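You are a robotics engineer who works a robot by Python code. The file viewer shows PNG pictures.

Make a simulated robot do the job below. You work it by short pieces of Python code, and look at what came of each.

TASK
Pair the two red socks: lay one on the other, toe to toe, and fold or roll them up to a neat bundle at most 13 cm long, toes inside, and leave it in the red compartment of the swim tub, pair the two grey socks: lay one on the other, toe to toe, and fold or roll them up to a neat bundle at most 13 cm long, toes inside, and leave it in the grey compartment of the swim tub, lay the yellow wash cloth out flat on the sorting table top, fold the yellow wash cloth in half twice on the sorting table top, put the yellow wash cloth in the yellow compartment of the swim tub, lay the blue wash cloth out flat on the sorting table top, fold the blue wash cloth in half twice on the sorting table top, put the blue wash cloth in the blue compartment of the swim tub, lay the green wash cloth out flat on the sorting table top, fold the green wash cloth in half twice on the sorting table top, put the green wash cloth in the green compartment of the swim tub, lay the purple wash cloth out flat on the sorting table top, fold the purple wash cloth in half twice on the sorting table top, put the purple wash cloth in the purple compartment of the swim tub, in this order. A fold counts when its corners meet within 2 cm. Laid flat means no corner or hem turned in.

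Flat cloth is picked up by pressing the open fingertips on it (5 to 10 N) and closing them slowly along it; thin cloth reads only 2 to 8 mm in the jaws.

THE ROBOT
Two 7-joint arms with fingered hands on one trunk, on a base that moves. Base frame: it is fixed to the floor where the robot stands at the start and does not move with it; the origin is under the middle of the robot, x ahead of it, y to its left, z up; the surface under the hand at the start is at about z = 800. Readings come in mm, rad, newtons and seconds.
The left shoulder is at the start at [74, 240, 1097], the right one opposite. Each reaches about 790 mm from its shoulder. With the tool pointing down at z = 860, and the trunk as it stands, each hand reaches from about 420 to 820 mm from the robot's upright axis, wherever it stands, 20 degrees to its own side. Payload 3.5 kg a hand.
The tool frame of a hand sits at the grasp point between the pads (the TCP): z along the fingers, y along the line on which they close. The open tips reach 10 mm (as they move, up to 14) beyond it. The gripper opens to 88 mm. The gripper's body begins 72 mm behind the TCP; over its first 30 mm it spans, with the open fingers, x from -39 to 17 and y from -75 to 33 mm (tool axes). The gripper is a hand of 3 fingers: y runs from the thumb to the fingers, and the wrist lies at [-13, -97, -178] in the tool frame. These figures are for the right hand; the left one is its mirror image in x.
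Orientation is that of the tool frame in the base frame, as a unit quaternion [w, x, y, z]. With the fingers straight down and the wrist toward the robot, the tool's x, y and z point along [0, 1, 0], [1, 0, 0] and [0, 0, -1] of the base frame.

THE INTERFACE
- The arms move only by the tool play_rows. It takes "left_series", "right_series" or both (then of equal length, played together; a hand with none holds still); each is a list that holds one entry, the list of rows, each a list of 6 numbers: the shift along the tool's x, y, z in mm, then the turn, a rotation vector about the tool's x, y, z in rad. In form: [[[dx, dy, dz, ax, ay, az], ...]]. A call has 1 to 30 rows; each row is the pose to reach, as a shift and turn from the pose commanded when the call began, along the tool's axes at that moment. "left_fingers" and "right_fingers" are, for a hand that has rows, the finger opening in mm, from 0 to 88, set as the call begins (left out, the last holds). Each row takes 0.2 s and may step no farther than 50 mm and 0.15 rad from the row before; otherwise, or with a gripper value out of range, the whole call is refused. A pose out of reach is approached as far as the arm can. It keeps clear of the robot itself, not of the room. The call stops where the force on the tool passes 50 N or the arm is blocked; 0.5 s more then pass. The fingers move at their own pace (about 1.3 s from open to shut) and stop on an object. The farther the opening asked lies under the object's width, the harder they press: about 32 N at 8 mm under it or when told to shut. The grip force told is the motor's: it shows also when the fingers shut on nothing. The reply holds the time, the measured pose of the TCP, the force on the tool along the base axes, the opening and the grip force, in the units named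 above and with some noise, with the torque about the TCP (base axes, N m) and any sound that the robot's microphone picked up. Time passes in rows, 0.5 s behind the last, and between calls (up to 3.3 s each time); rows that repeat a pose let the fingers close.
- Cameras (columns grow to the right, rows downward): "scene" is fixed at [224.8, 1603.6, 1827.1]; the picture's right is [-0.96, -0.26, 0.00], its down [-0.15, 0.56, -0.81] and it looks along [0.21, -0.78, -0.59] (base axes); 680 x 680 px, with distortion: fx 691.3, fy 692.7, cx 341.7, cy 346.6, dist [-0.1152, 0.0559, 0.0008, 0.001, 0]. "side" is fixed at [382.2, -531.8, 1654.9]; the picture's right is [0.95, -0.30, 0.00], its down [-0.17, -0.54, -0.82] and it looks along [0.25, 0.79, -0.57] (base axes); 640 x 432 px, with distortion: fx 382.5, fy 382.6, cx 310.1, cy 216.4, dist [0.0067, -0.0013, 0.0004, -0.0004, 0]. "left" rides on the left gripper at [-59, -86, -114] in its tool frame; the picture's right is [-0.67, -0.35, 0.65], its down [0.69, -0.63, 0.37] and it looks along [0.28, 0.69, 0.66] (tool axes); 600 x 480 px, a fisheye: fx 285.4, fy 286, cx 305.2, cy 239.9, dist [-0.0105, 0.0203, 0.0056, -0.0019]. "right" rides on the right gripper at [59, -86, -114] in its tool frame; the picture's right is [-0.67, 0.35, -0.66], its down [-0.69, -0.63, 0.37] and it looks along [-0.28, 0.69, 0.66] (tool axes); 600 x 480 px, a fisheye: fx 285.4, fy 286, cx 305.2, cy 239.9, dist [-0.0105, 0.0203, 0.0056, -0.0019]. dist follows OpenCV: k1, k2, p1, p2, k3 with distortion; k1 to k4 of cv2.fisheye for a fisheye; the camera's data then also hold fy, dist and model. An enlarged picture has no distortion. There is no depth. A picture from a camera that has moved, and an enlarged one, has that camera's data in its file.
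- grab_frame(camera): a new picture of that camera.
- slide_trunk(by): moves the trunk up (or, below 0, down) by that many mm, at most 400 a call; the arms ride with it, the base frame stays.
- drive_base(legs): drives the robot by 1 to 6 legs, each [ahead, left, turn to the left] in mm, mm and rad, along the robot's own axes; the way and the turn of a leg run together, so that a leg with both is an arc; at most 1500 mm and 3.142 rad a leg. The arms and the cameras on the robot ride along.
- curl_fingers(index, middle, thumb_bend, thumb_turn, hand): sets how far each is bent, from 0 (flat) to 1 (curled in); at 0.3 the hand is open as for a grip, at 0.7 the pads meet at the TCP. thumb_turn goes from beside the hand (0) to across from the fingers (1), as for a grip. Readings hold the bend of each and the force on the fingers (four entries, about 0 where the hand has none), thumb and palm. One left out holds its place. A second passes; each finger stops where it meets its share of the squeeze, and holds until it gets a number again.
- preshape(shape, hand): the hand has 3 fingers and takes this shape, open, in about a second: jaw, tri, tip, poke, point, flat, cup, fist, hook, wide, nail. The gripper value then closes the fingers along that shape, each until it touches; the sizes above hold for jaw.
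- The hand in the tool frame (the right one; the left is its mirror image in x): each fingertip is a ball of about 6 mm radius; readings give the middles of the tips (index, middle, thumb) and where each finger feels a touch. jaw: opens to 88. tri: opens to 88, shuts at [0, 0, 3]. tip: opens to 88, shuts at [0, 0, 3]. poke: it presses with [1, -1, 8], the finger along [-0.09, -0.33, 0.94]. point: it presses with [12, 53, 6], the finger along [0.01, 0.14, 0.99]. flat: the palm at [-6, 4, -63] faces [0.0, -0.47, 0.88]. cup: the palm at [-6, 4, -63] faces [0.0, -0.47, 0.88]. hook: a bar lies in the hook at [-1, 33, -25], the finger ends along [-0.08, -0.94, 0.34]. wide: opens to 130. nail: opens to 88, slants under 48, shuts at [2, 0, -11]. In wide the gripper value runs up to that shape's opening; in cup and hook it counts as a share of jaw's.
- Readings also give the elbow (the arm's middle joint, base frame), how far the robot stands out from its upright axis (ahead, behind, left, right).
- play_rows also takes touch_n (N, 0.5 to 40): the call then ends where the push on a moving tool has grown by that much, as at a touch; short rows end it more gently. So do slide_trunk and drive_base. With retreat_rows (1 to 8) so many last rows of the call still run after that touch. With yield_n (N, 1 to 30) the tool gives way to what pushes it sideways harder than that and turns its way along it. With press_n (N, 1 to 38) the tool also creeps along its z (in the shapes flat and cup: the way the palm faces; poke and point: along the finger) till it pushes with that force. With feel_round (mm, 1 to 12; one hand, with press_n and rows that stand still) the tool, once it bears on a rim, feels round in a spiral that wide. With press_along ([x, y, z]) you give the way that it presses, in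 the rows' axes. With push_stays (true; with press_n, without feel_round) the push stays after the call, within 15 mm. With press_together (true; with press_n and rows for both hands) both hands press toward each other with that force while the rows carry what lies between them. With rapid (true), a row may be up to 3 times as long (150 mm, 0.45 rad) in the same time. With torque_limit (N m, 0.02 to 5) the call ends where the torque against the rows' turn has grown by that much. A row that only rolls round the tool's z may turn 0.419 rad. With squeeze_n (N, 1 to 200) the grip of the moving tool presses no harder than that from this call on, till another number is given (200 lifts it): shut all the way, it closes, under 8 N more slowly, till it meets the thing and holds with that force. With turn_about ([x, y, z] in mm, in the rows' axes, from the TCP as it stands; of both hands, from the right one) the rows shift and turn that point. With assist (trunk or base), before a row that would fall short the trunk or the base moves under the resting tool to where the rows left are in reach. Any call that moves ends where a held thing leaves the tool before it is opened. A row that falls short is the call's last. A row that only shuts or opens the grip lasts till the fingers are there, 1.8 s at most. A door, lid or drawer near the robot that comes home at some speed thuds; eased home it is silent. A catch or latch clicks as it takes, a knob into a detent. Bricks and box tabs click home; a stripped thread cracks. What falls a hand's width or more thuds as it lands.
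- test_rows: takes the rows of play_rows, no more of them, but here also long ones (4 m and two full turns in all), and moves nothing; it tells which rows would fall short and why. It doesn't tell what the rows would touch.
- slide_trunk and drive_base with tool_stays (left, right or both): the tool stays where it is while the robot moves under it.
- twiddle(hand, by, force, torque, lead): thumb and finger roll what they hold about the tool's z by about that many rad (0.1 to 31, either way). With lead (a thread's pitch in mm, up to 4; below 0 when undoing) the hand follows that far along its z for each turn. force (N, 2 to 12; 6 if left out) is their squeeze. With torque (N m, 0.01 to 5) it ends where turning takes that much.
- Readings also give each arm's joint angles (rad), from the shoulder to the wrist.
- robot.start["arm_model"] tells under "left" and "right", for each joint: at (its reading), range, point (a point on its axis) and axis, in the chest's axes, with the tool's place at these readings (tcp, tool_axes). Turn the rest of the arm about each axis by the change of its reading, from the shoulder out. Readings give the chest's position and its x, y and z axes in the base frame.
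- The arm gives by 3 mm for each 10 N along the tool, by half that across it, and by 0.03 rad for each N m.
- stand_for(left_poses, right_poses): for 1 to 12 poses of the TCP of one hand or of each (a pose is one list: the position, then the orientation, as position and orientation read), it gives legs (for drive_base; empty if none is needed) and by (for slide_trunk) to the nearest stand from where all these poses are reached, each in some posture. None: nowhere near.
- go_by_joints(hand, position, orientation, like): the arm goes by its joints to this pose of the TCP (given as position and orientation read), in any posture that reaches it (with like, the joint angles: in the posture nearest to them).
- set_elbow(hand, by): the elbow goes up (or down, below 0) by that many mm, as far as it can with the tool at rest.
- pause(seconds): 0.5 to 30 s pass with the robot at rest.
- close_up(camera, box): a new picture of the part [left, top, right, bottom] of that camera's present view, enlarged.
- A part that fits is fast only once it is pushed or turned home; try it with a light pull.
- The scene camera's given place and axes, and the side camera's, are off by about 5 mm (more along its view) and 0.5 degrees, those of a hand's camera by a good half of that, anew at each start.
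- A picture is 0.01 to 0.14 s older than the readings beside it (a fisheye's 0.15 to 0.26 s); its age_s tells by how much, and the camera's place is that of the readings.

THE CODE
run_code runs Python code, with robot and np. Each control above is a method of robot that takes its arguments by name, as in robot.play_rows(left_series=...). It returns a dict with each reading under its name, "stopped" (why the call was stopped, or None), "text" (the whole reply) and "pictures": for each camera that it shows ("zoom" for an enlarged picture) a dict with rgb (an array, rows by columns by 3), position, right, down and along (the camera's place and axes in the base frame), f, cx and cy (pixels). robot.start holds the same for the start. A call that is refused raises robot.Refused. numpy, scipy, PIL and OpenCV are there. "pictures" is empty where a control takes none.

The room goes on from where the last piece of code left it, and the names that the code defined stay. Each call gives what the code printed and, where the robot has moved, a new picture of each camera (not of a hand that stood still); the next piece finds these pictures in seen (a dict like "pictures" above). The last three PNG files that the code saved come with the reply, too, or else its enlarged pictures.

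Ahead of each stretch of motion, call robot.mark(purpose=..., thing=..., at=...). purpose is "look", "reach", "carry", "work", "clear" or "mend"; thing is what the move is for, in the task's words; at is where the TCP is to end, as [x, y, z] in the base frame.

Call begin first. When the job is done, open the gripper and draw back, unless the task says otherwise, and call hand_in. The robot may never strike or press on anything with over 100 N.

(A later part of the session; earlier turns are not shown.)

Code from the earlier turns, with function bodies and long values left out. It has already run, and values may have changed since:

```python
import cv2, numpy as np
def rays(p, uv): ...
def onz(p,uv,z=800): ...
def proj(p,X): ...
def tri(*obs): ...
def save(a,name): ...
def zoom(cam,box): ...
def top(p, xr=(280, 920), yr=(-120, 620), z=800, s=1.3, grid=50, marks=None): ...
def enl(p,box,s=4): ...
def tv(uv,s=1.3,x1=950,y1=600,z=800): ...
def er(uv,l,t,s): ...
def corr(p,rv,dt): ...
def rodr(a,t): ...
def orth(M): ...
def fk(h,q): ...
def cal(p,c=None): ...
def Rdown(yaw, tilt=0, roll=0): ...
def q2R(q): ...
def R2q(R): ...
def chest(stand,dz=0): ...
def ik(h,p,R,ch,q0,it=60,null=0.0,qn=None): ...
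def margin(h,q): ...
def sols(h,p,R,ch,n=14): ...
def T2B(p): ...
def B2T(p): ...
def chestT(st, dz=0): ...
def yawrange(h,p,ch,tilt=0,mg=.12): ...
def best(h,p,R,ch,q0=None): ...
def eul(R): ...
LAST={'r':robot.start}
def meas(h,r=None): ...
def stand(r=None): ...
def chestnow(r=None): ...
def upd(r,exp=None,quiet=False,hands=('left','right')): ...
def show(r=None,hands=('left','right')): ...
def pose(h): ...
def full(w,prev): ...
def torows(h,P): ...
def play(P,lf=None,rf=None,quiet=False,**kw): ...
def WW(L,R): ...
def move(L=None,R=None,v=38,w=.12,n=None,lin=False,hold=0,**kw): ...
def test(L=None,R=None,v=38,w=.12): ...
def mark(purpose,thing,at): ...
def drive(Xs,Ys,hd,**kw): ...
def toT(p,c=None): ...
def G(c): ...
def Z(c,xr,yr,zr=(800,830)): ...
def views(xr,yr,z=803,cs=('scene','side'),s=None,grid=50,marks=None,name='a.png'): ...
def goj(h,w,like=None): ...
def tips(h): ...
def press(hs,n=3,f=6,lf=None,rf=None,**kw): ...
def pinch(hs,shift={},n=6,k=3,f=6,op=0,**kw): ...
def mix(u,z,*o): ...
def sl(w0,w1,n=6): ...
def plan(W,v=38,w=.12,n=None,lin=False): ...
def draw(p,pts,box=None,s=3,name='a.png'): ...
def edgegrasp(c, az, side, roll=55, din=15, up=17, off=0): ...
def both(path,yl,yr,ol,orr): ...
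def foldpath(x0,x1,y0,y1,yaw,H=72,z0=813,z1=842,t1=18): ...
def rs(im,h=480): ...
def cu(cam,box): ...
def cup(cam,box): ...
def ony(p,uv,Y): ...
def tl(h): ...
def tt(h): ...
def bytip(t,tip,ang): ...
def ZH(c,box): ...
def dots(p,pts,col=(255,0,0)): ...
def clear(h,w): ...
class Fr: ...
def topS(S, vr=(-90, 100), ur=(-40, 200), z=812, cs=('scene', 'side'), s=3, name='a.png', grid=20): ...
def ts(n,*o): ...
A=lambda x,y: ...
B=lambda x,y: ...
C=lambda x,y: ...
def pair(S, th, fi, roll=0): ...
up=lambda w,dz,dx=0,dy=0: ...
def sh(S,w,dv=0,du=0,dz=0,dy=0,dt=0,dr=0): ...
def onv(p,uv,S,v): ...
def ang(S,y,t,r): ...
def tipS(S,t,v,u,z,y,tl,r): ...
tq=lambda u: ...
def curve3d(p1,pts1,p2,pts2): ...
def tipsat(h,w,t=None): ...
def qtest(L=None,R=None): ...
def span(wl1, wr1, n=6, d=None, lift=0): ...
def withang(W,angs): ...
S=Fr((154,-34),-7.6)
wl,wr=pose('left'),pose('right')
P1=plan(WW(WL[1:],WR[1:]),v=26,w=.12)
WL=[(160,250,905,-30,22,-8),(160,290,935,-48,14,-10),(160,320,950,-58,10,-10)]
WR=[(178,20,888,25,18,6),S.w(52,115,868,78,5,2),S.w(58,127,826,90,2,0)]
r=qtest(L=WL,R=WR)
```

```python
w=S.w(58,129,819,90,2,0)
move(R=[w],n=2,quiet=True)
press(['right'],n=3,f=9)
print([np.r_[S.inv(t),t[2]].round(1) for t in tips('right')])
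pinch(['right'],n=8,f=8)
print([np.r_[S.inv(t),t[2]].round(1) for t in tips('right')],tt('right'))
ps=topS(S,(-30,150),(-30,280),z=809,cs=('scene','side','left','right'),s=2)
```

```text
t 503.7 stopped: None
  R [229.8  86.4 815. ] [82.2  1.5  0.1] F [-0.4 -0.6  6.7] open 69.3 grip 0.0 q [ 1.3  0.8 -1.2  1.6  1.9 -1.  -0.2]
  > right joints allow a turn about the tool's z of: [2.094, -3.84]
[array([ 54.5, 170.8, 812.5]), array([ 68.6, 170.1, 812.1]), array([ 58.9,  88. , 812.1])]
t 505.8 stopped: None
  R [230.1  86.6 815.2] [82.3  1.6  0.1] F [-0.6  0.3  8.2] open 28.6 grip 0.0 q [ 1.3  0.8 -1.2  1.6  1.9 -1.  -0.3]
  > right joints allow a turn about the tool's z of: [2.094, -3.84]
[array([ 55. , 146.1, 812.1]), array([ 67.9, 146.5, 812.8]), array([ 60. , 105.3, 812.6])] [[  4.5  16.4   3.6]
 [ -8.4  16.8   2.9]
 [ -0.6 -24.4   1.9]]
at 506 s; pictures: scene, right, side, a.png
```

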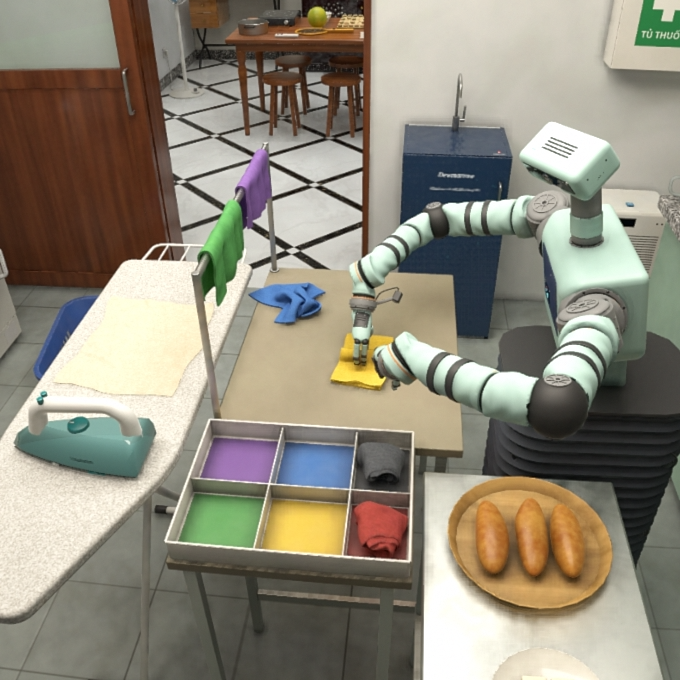

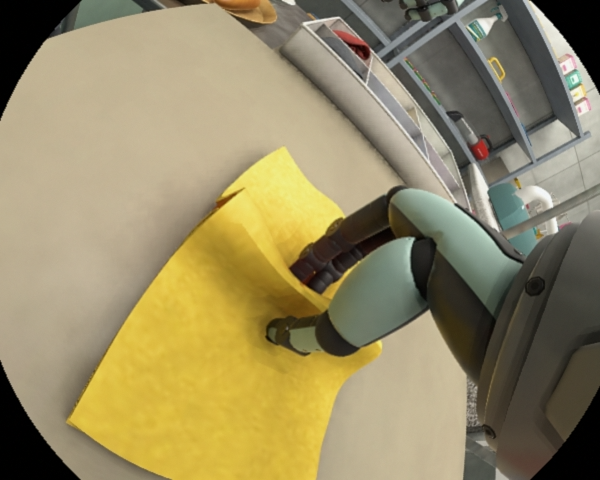

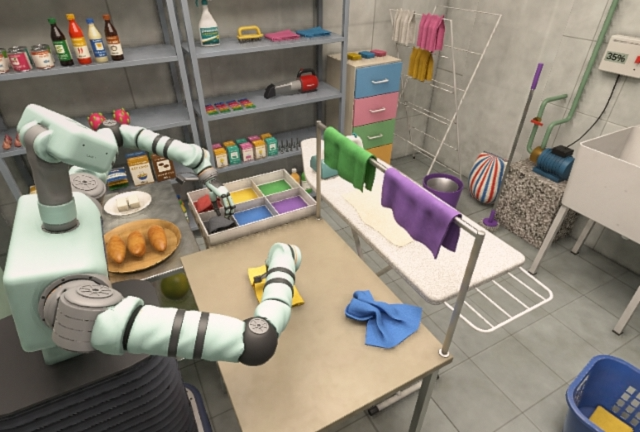

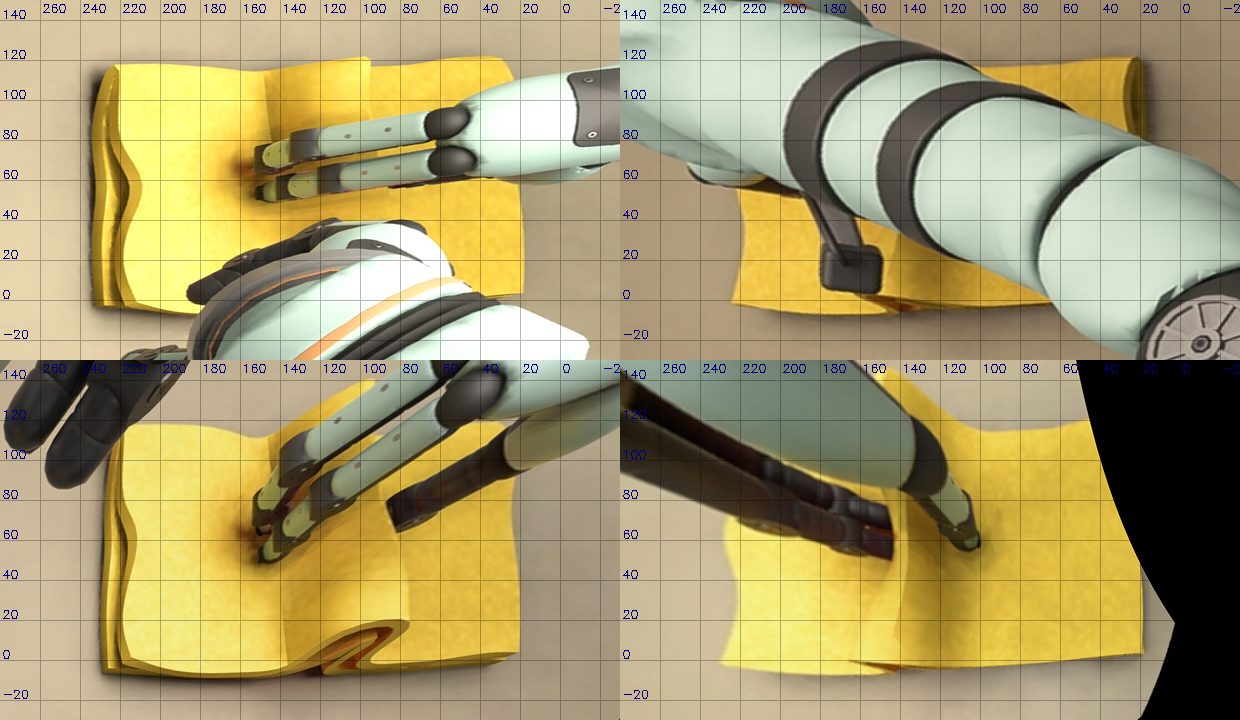

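```python
print(LAST['r']['right_opening'])
pinch(['right'],n=7,f=4,shift={'right':-3})
print([np.r_[S.inv(t),t[2]].round(1) for t in tips('right')],tt('right'))
l2=ZH('left',[290,130,430,290]);save(l2['rgb'],'b.png')
ps=topS(S,(-30,150),(-30,280),z=809,cs=('scene','left'),s=2)
```

```text
28.6
t 508.3 stopped: None
  R [229.3  84.2 819.1] [82.3  1.7  0.1] F [0.2 0.5 6.4] open 0.2 grip 32.1 q [ 1.3  0.8 -1.2  1.6  1.9 -1.  -0.3]
  > right joints allow a turn about the tool's z of: [2.094, -3.84]
[array([ 54.1, 127.3, 816.5]), array([ 66.8, 127.9, 815.6]), array([ 58.8, 109.5, 816.3])] [[  4.9   0.1   2.6]
 [ -7.8   0.6   3.5]
 [  0.1 -17.7   2.3]]
at 508 s; pictures: scene, right, side, b.png, a.png
```

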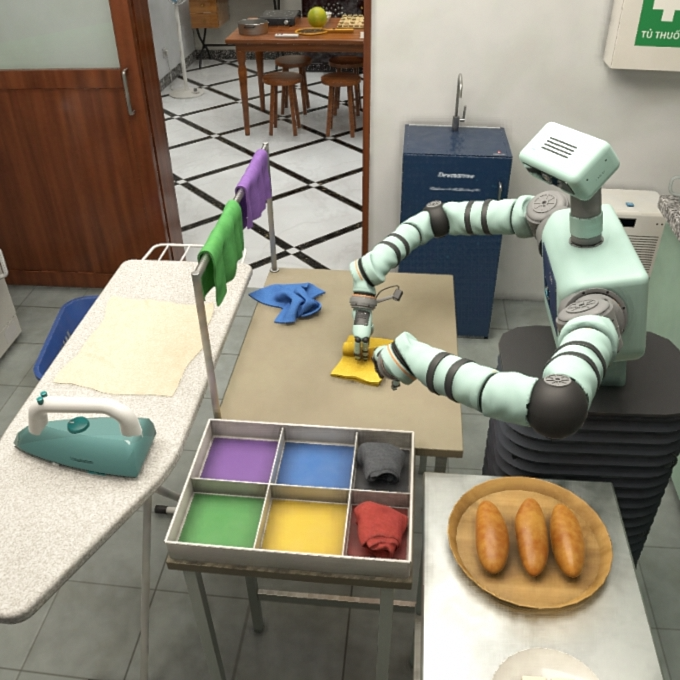

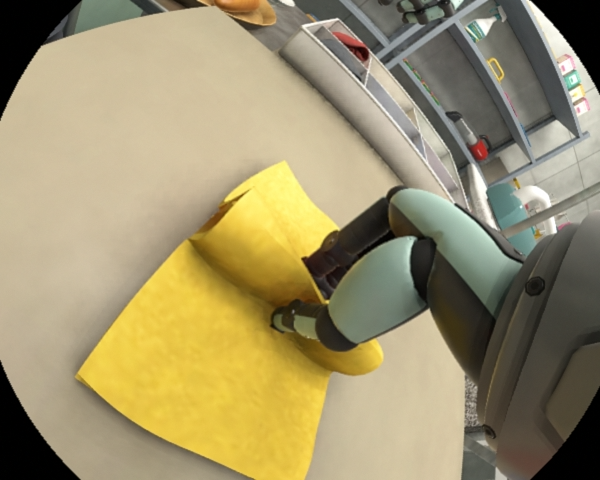

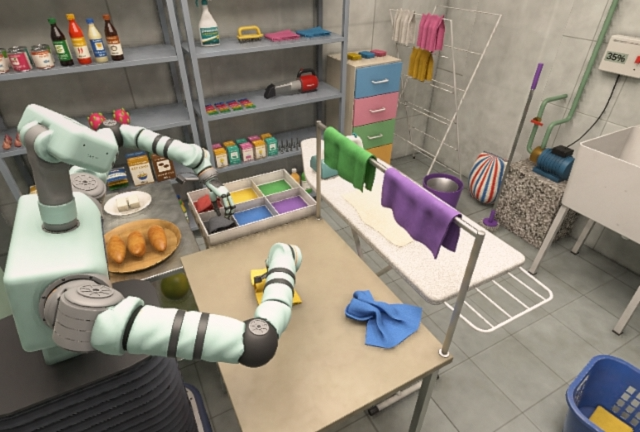

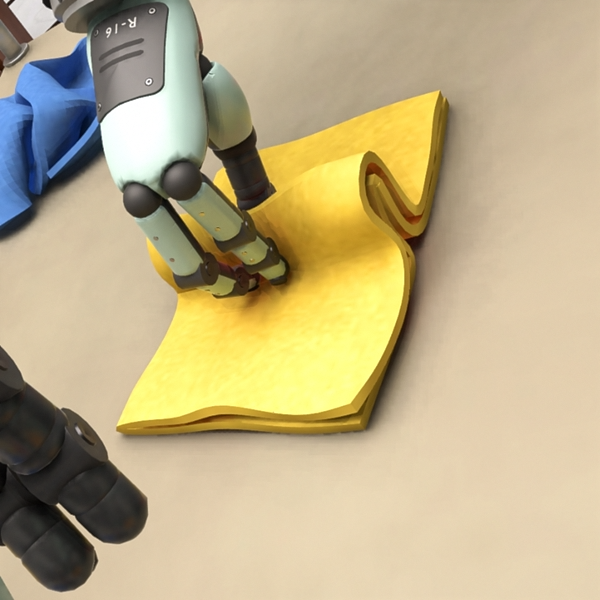

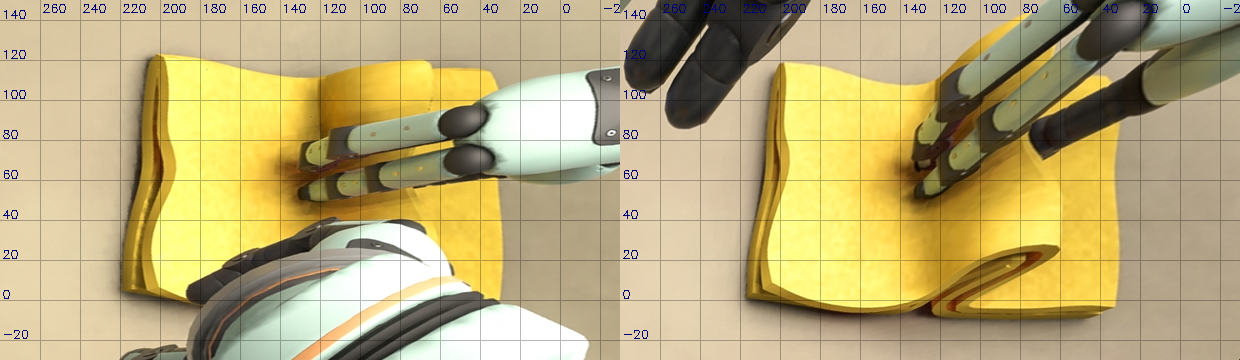

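```python
W=[S.w(58,128,850,90,5,0),S.w(58,140,890,90,20,0),S.w(58,155,908,90,38,0)]
print(qtest(R=W+[S.w(58,100,835,90,45,0)]))
mark('work','yellow wash cloth',W[-1])
move(R=W,v=22,w=.1,hold=1)
print(tt('right'))
l2=ZH('left',[290,110,450,270]);r2=ZH('right',[80,130,420,470]);sd=Z('side',(150,310),(40,220),(800,960))
save(np.concatenate([l2['rgb'],r2['rgb']],1),'a.png');save(sd['rgb'],'b.png')
```

```text
every row is in reach
t 510.7 stopped: None
  R [231.3 110.8 906.1] [82.4 37.8  0.3] F [ 0.2 -0.7 -0.2] open 0.2 grip 32.4 q [ 1.   0.8 -0.7  1.6  2.2 -0.8 -0.8]
  > right joints allow a turn about the tool's z of: [0.349, -3.665]
[[  5.9   1.4   3.4]
 [-10.    1.5   5.7]
 [  0.9 -16.6   2.7]]
at 512 s; pictures: scene, right, side, a.png, b.png
```

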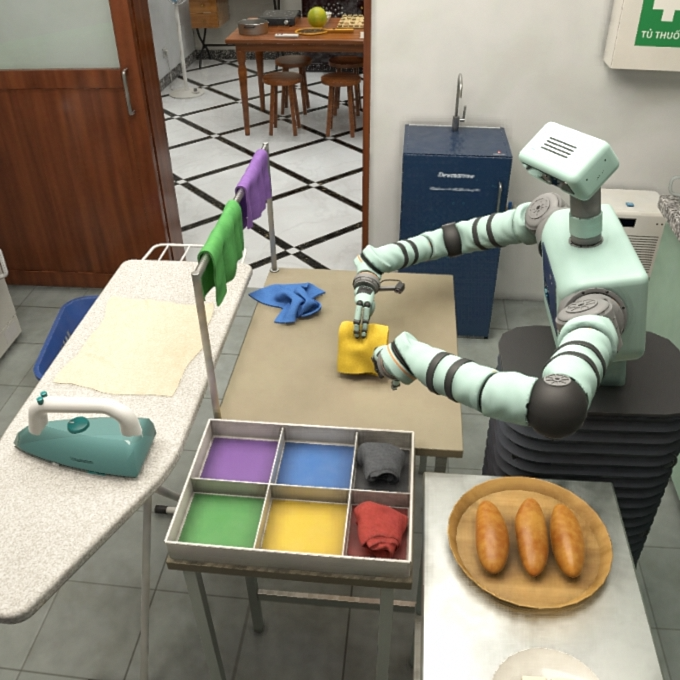

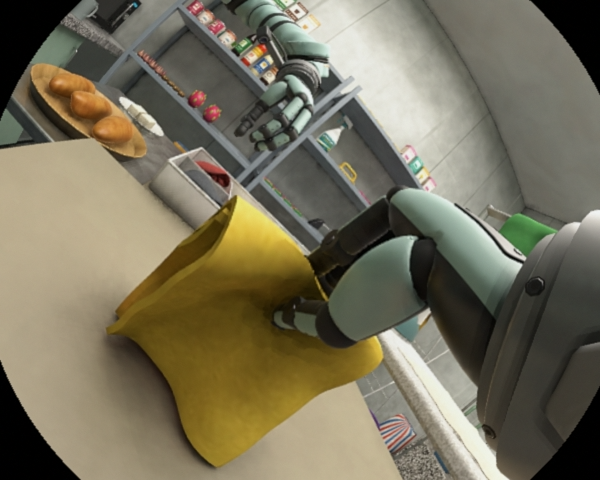

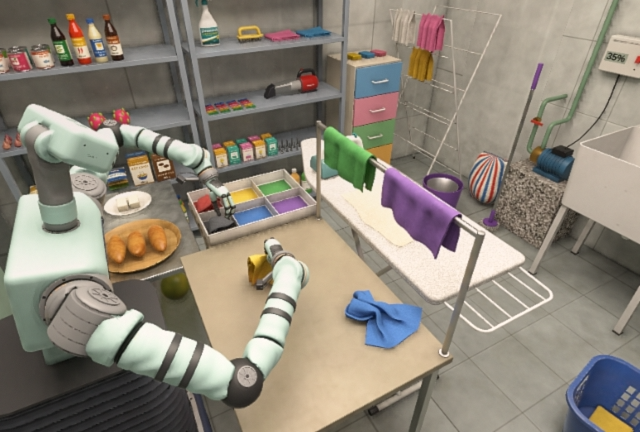

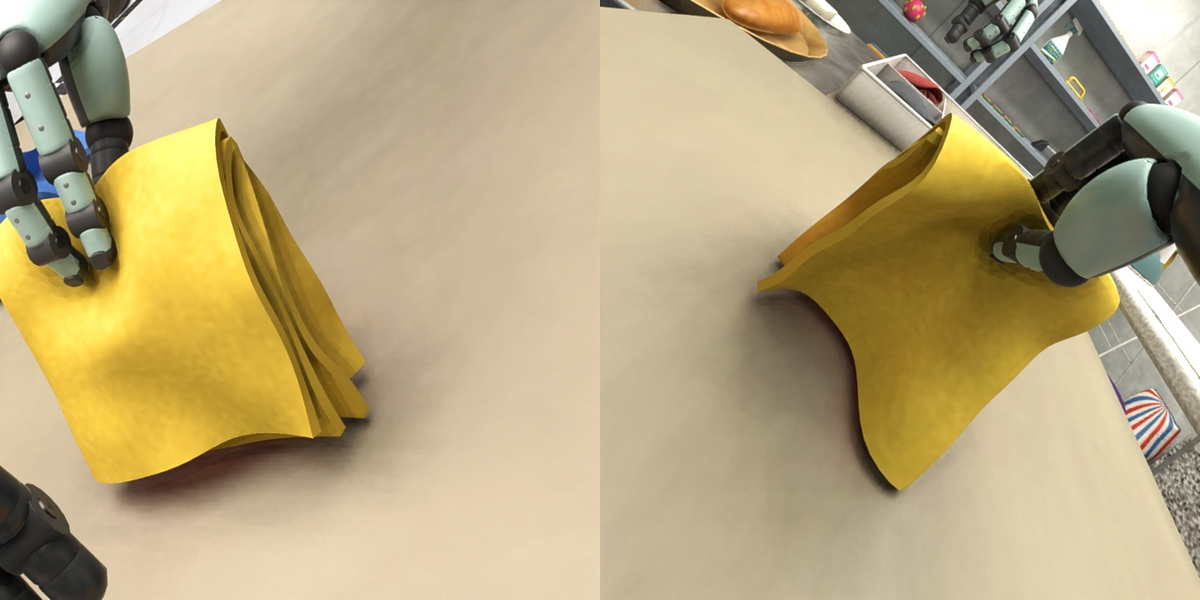

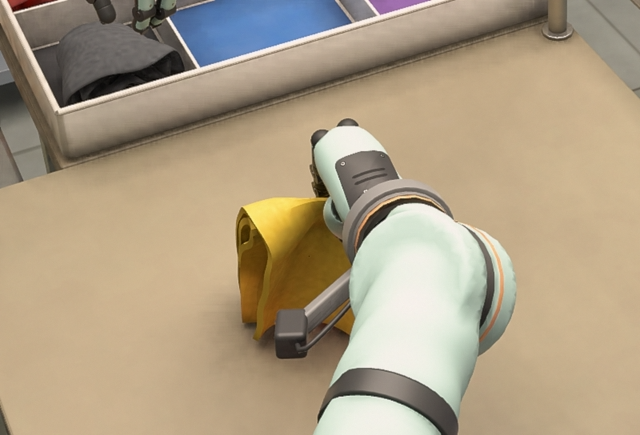

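```python
def rep(n,X,e): print(n,np.r_[S.inv(X),X[2]].round(1),e)
rep('thumb outer near',*tri((l2,(365,365)),(r2,(158,286)),(sd,(258,338))))
rep('thumb inner near',*tri((l2,(367,416)),(r2,(178,260))))
rep('finger outer near',*tri((l2,(312,436)),(sd,(243,322))))
rep('spine near',*tri((l2,(218,120)),(r2,(350,114))))
for X,e,d in curve3d(r2,[(200,250),(240,222),(290,180),(325,155)],l2,[(365,365),(330,305),(295,245),(262,185),(232,140)]): rep('edge',X,e)
for z in (802,808,815): print(z,[S.inv(onz(r2,uv,z)).round(0) for uv in [(300,490),(262,420),(255,360),(215,300)]],[S.inv(onz(l2,uv,z)).round(0) for uv in [(102,483),(170,470),(240,437),(343,432)]])
print(S.inv(meas('right')[0]))
```

```text
thumb outer near [ -6.4 147.2 805.4] [2.4, 1.4, 1.8]
thumb inner near [ -9.8 170.9 800.8] [1.1, 1.1]
finger outer near [ -0.4 176.5 800.1] [10.4, 10.4]
spine near [ -1.6 138.3 922.2] [1.2, 1.2]
edge [ -3.9 137.8 841.3] 0.0
edge [ -0.8 131.4 865.6] 0.0
edge [  1.  127.7 892.6] 0.0
edge [  2.7 127.6 907.6] 0.7
802 [array([ 91., 109.]), array([ 64., 125.]), array([ 50., 146.]), array([ 18., 162.])] [array([113., 184.]), array([ 76., 183.]), array([ 44., 171.]), array([ -3., 178.])]
808 [array([ 87., 105.]), array([ 62., 120.]), array([ 48., 141.]), array([ 17., 156.])] [array([107., 189.]), array([ 71., 188.]), array([ 39., 176.]), array([ -6., 184.])]
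815 [array([ 82., 101.]), array([ 58., 115.]), array([ 45., 134.]), array([ 16., 149.])] [array([100., 196.]), array([ 65., 195.]), array([ 34., 183.]), array([-10., 190.])]
[ 57.5 153.7]
at 512 s; pictures: none, as the robot has not moved
```

```python
W=[S.w(58,160,936,90,50,0)]
print(qtest(R=W+[S.w(58,100,880,90,50,0),S.w(58,60,840,90,47,0)]))
move(R=W,v=16,w=.08,hold=2)
l2=ZH('left',[290,100,450,260]);r2=ZH('right',[80,130,420,470]);sd=Z('side',(150,310),(40,220),(800,960))
save(np.concatenate([l2['rgb'],r2['rgb']],1),'a.png');save(sd['rgb'],'b.png')
```

```text
every row is in reach
t 514.2 stopped: None
  R [234.3 117.6 936.7] [82.2 50.   0.2] F [-0.7 -0.8  0.4] open 0.2 grip 32.1 q [ 0.9  0.7 -0.6  1.6  2.3 -0.8 -0.9]
  > right joints allow a turn about the tool's z of: [0.524, -3.665]
at 514 s; pictures: scene, right, side, a.png, b.png
```

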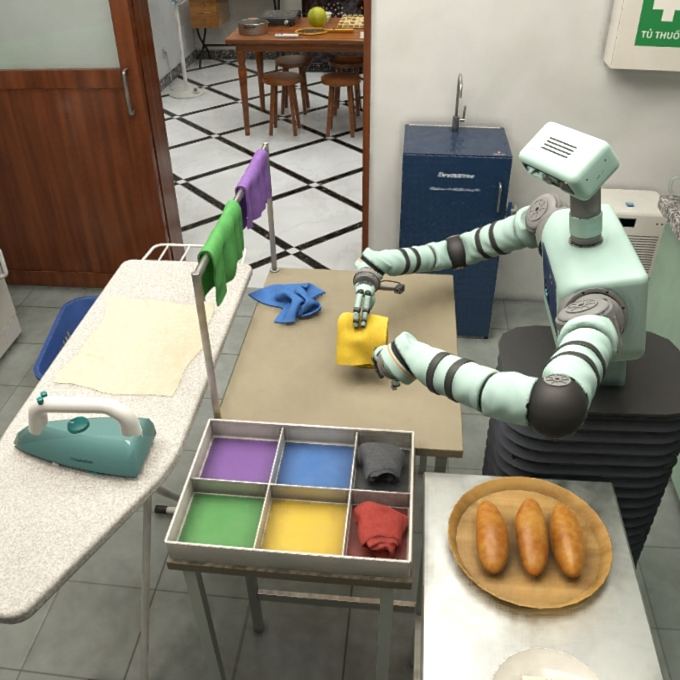

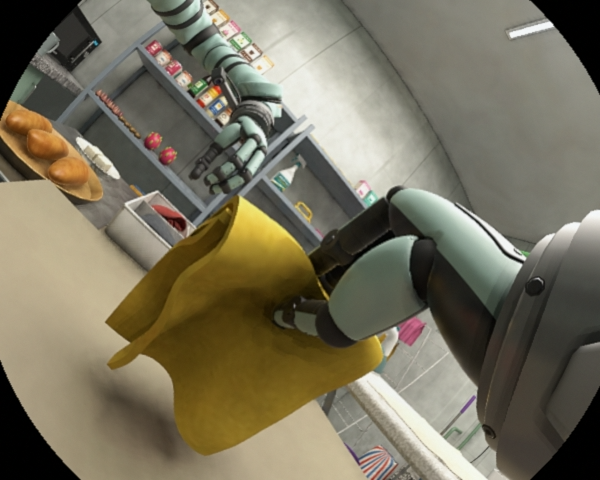

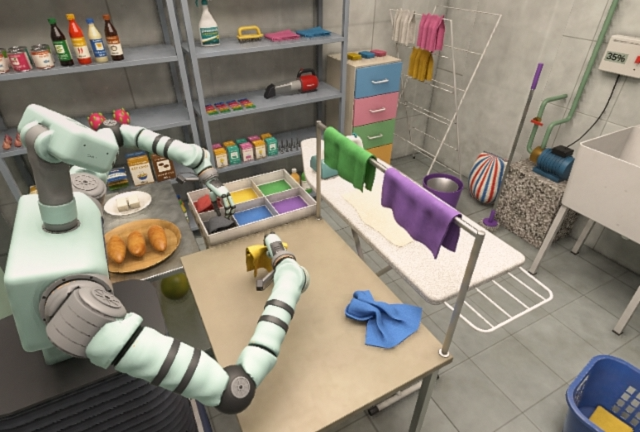

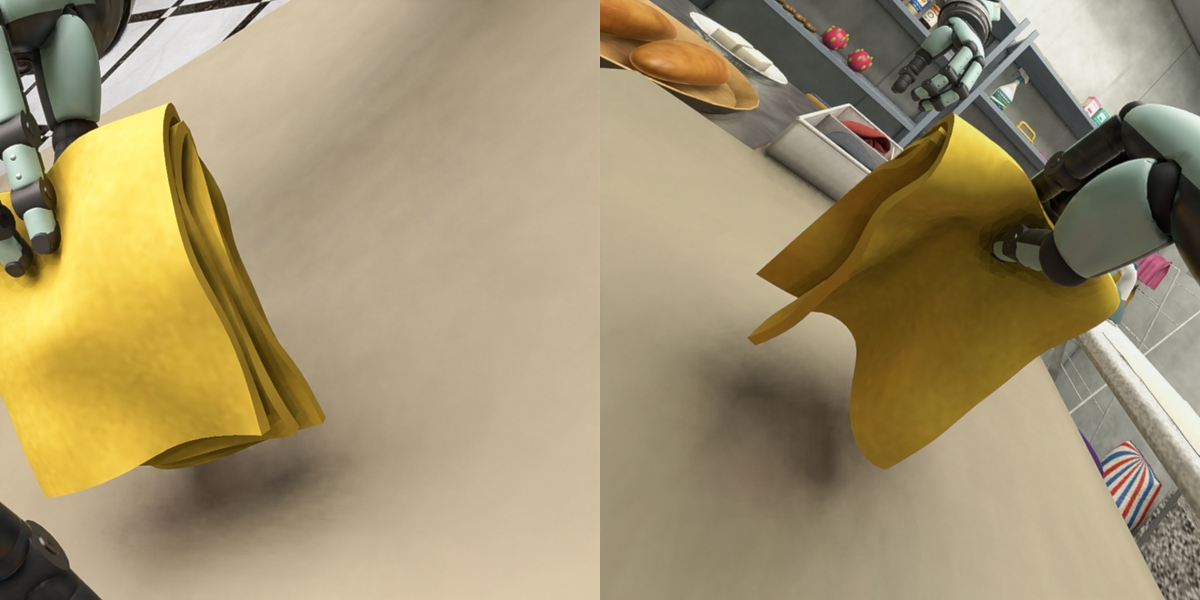

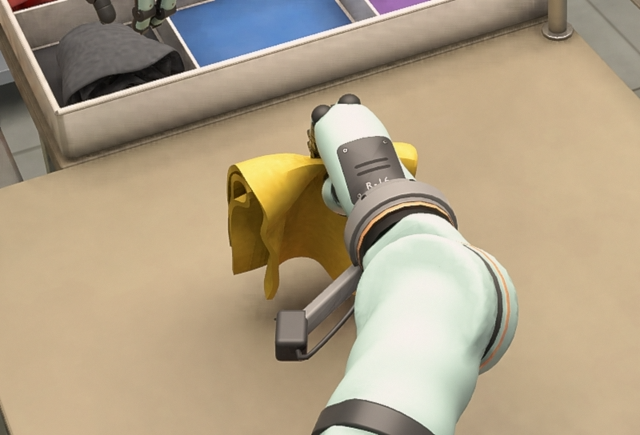

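```python
W=[S.w(58,170,925,90,-4,0)]
print(qtest(R=W))
move(R=W,w=.125,hold=2)
l2=ZH('left',[290,100,450,260]);r2=ZH('right',[80,130,420,470]);sd=Z('side',(150,310),(40,220),(800,960))
save(np.concatenate([l2['rgb'],r2['rgb']],1),'a.png');save(sd['rgb'],'b.png')
```

```text
every row is in reach
t 517.2 stopped: None
  R [233.2 126.4 925.7] [82.5 -4.1  0.2] F [ 1.   0.4 -1.2] open 0.2 grip 32.3 q [ 1.6  0.7 -1.2  1.5  2.1 -1.2  0. ]
  > right joints allow a turn about the tool's z of: [2.443, -1.222]
at 518 s; pictures: scene, right, side, a.png, b.png
```

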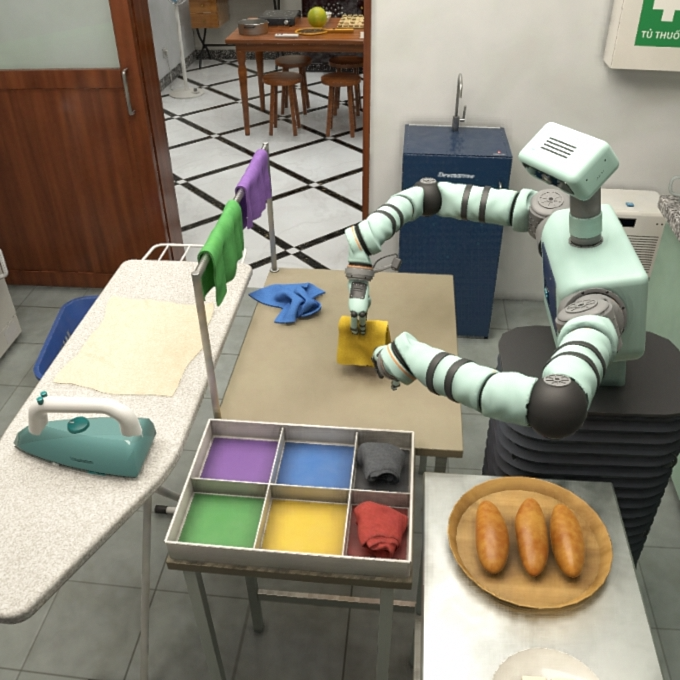

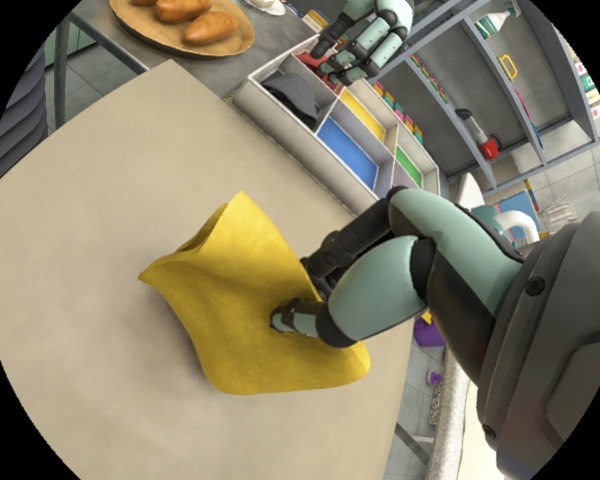

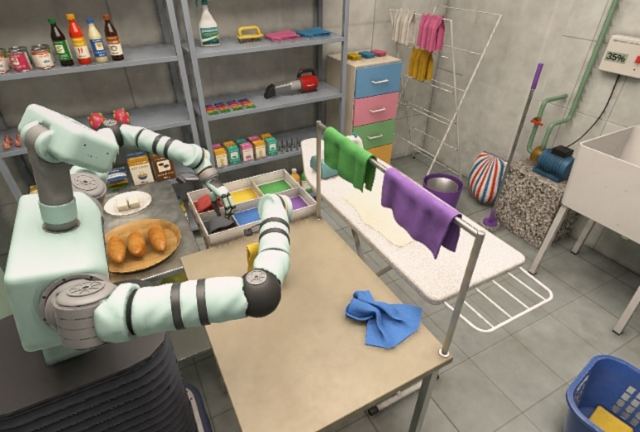

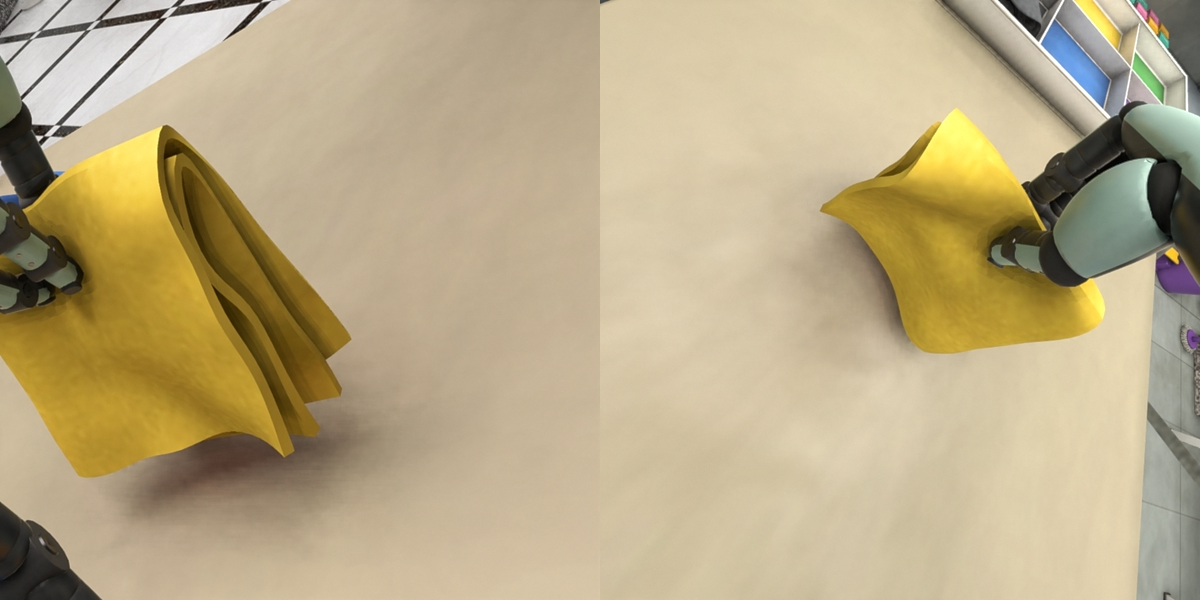

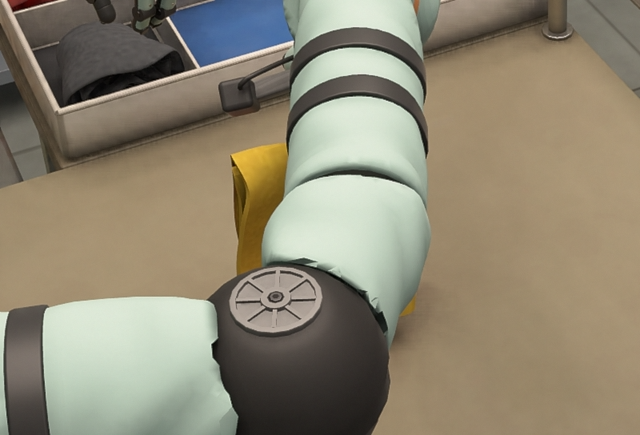

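```python
rep('thumb outer near',*tri((l2,(350,339)),(r2,(221,210))))
rep('spine near',*tri((l2,(165,125)),(r2,(357,108))))
for X,e,d in curve3d(r2,[(250,188),(290,172),(325,148)],l2,[(350,339),(300,275),(245,205),(205,160),(168,127)]): rep('edge',X,e)
for uv in [(350,339),(342,390),(319,430),(292,452)]: print(onv(l2,uv,S,0).round(0))
s=Z('scene',(150,310),(60,220),(800,960));save(s['rgb'],'a.png')
rep('far thumb',*tri((sd,(413,313)),(r2,(925-600,352))))
print(S.inv(meas('right')[0]))
```

```text
thumb outer near [-14.  141.5 833.8] [0.9, 0.9]
spine near [ -4.3 166.3 953. ] [3.8, 3.8]
edge [ -8.7 143.6 888.5] 0.0
edge [ -1.4 143.9 928.7] 0.0
edge [  0.2 151.2 945.1] 1.0
[  0. 109. 807.]
[  0. 138. 806.]
[  0. 170. 818.]
[  0. 195. 833.]
far thumb [ 94.7 114.8 822.7] [1.8, 1.8]
[ 57.3 169.4]
at 518 s; pictures: a.png
```

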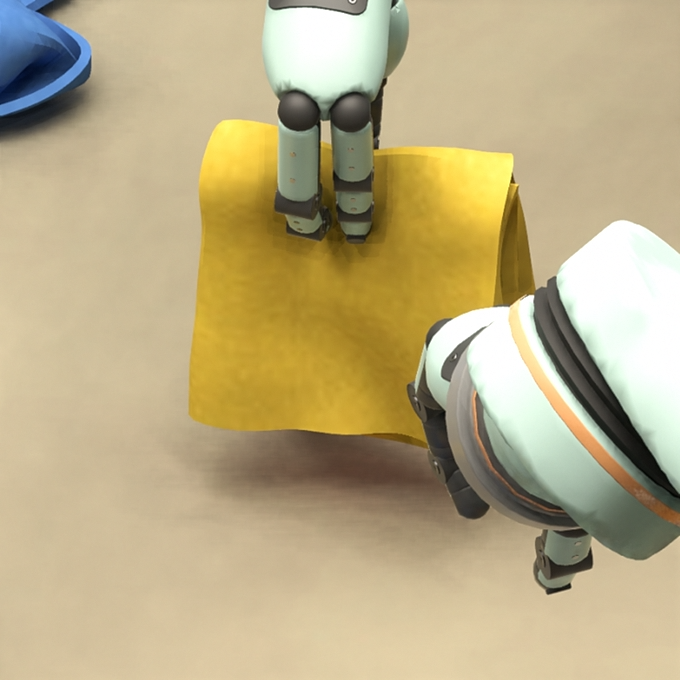

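```python
rep('far finger',*tri((s,(190,415)),(l2,(80,475))))
rep('far spine',*tri((s,(225,121)),(r2,(1103-600,315))))
r0=G('right');p0,R0=meas('right')
def campose(w):
    R=Rdown(*w[3:]);A=R@R0.T;q=dict(r0);q['position']=np.array(w[:3])+A@(np.array(r0['position'])-p0)
    for k in('right','down','along'): q[k]=A@np.array(r0[k])
    return q
def onsphere(p,uv,c,r):
    d=rays(p,np.array(uv,float))[0];o=np.array(p['position']);b=d@(o-c);D=b*b-((o-c)@(o-c)-r*r);return o+d*(-b+np.sqrt(max(D,0)))
for w,pts in [((233.2,126.4,925.7,82.5,-4.1,.2),[(222,393),(140,276)]),((231.3,110.8,906.1,82.4,37.8,.3),[(217,465),(108,331)]),((234.3,117.6,936.7,82.2,50,.2),[(205,455),(110,365)])]:
    c=np.array(w[:3])+Rdown(*w[3:])@[0,-8,3];q=campose(w)
    print(w[4],'grip',np.r_[S.inv(c),c[2]].round(0),[np.r_[S.inv(X),X[2]].round(0) for X in (onsphere(q,pts[0],c,113),onsphere(q,pts[1],c,114))])
```

```text
far finger [112.4 175.1 826.7] [1.4, 1.4]
far spine [105.3 149.8 945.1] [0.6, 0.6]
-4.1 grip [ 57. 161. 923.] [array([ 91., 113., 827.]), array([-13., 144., 836.])]
37.8 grip [ 57. 149. 899.] [array([ 92., 111., 798.]), array([ -6., 149., 804.])]
50 grip [ 60. 158. 929.] [array([ 87., 149., 819.]), array([ 10., 165., 826.])]
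at 518 s; pictures: none, as the robot has not moved
```

```python
W=[S.w(58,70,922,90,-24,0)]
W2=[S.w(58,95,903,90,-26,0),S.w(58,135,880,90,-32,0),S.w(58,165,850,90,-42,0),S.w(58,178,830,90,-48,0)]
print(qtest(R=W+W2),clear('right',W2[-1]))
mark('work','yellow wash cloth',W2[-1])
move(R=W,v=28,w=.1,hold=2)
l2=ZH('left',[300,80,440,220]);r2=ZH('right',[80,130,420,470]);sd=Z('side',(150,310),(-40,140),(800,960));s=Z('scene',(150,310),(-40,140),(800,960))
save(np.concatenate([l2['rgb'],r2['rgb']],1),'a.png');save(np.concatenate([rs(sd['rgb'],500),rs(s['rgb'],500)],1),'b.png')
```

```text
every row is in reach ('body low', array([283.7, 204.5, 853.7]), 'wrist', array([ 256.8,  199.8, 1021.2]), 'cam', array([180.1, 169.5, 970.2]))
t 519.9 stopped: None
  R [217.9  27.2 921.9] [ 82.4 -24.1  -0.2] F [-0.6  0.3 -0.2] open 0.2 grip 31.8 q [ 1.7  0.9 -1.4  1.6  2.2 -1.5  0.1]
  > right joints allow a turn about the tool's z of: [2.443, -0.873]
at 520 s; pictures: scene, right, side, a.png, b.png
```

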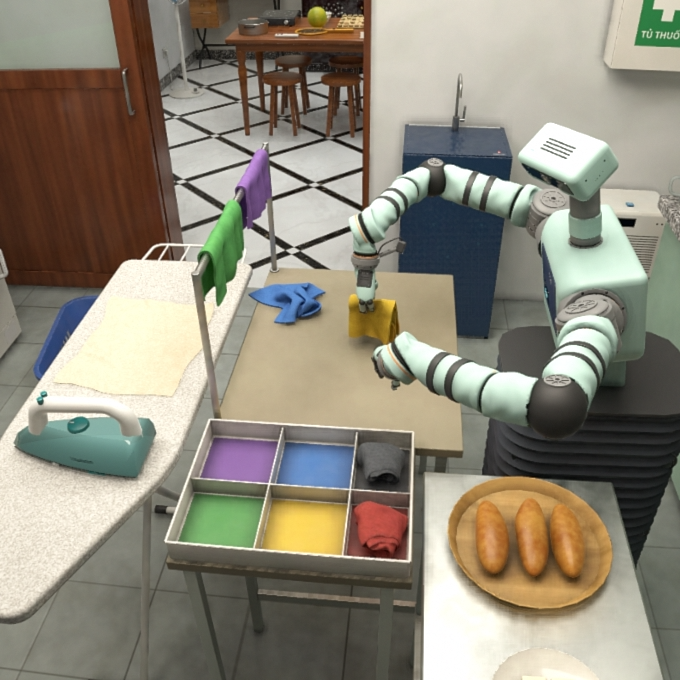

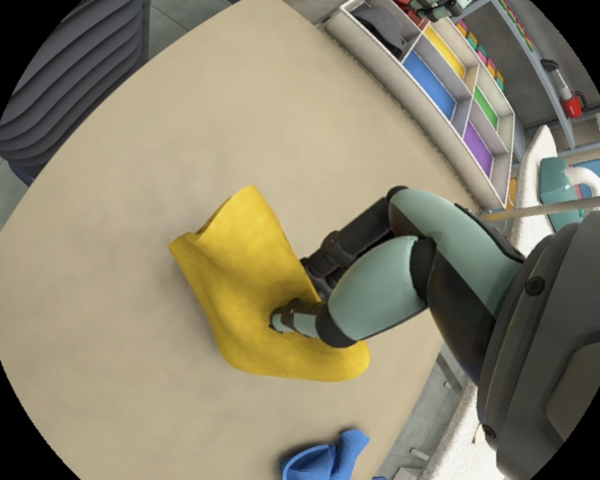

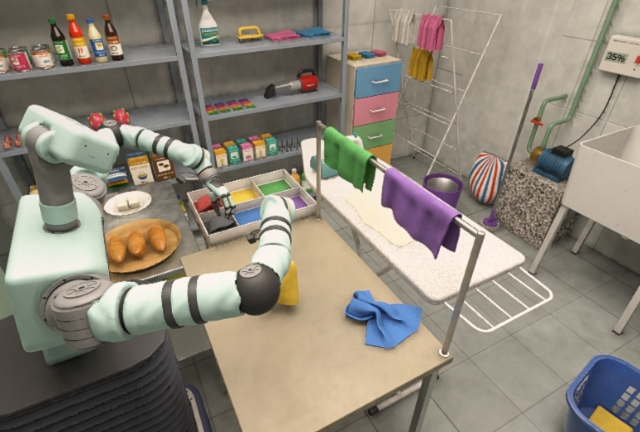

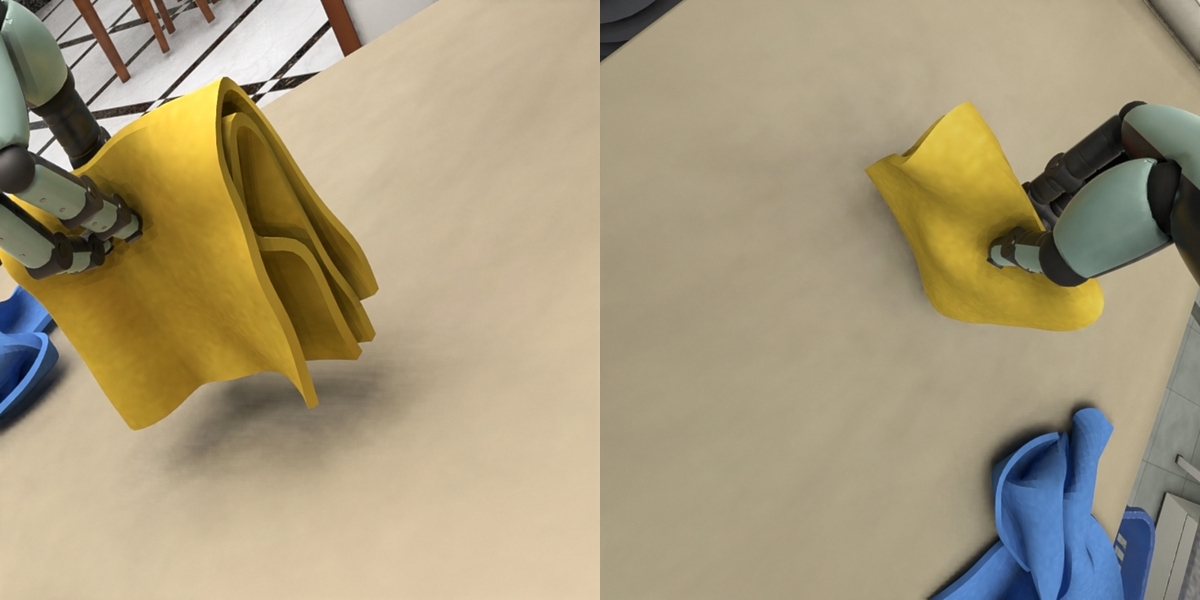

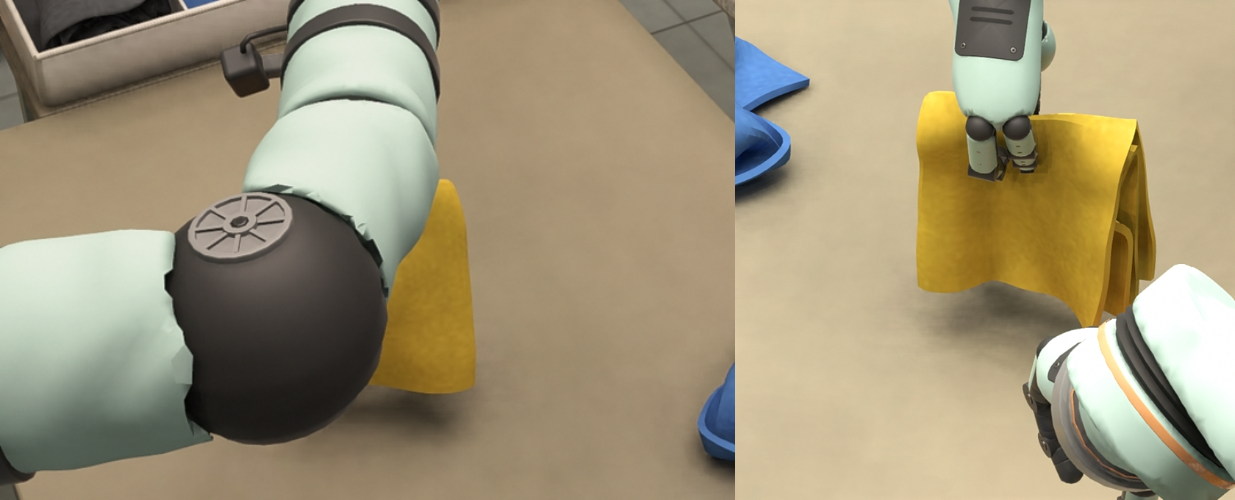

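```python
k=680/500
rep('finger outer near',*tri((l2,(311,407)),(s,((1091-735)*k,327*k))))
rep('finger far',*tri((l2,(134,429)),(s,((920-735)*k,289*k))))
rep('thumb outer near',*tri((l2,(378,291)),(s,((1154-735)*k,277*k)),(r2,(265,169))))
rep('thumb far',*tri((sd,(470*435/500,388*435/500)),(r2,(340,312))))
for X,e,d in curve3d(s,[((1075-735)*k,308*k),((1055-735)*k,295*k),((1030-735)*k,290*k),((1000-735)*k,281*k)],l2,[(311,407),(295,385),(278,372),(240,376),(200,385),(165,412),(134,429)]): rep('hem',X,e)
for X,e,d in curve3d(s,[((1103-735)*k,290*k),((1107-735)*k,240*k),((1120-735)*k,180*k)],l2,[(317,405),(297,335),(265,270),(240,210),(222,140)]): rep('edge',X,e)
print(S.inv(meas('right')[0]))
```

```text
finger outer near [ 12.   88.7 828.9] [4.2, 4.2]
finger far [108.6  61.9 823.6] [0.3, 0.3]
thumb outer near [-14.1  45.3 838.6] [1.2, 1.3, 0.1]
thumb far [ 92.9   4.6 830.5] [3.5, 3.5]
hem [ 13.2 132.  876.8] 0.0
hem [ 30.7  92.3 852.6] 1.3
hem [ 49.9  57.5 829.3] 0.4
hem [ 74.9  11.1 799.3] 0.1
edge [  6.8  83.5 855. ] 0.0
edge [  6.1  82.4 885.9] 0.0
edge [  1.1  81.2 922.6] 0.0
[55.2 69.2]
at 520 s; pictures: none, as the robot has not moved
```

```python
W=[S.w(58,84,901,90,-25,0),S.w(58,115,891,90,-27,0),S.w(58,145,876,90,-31,0)]
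move(R=W,v=22,w=.1)
l2=ZH('left',[300,110,450,260]);r2=ZH('right',[80,130,420,470]);s=Z('scene',(150,310),(10,170),(800,920))
save(np.concatenate([l2['rgb'],r2['rgb']],1),'a.png');save(s['rgb'],'b.png')
```

```text
t 521.8 stopped: None
  R [233.3 102.2 877.4] [ 82.4 -30.9   0.1] F [ 0.6  1.1 -0.3] open 0.2 grip 31.8 q [ 1.8  0.5 -1.5  1.3  2.2 -1.5  0.2]
  > right joints allow a turn about the tool's z of: [1.745, -0.873]
at 522 s; pictures: scene, right, side, a.png, b.png
```

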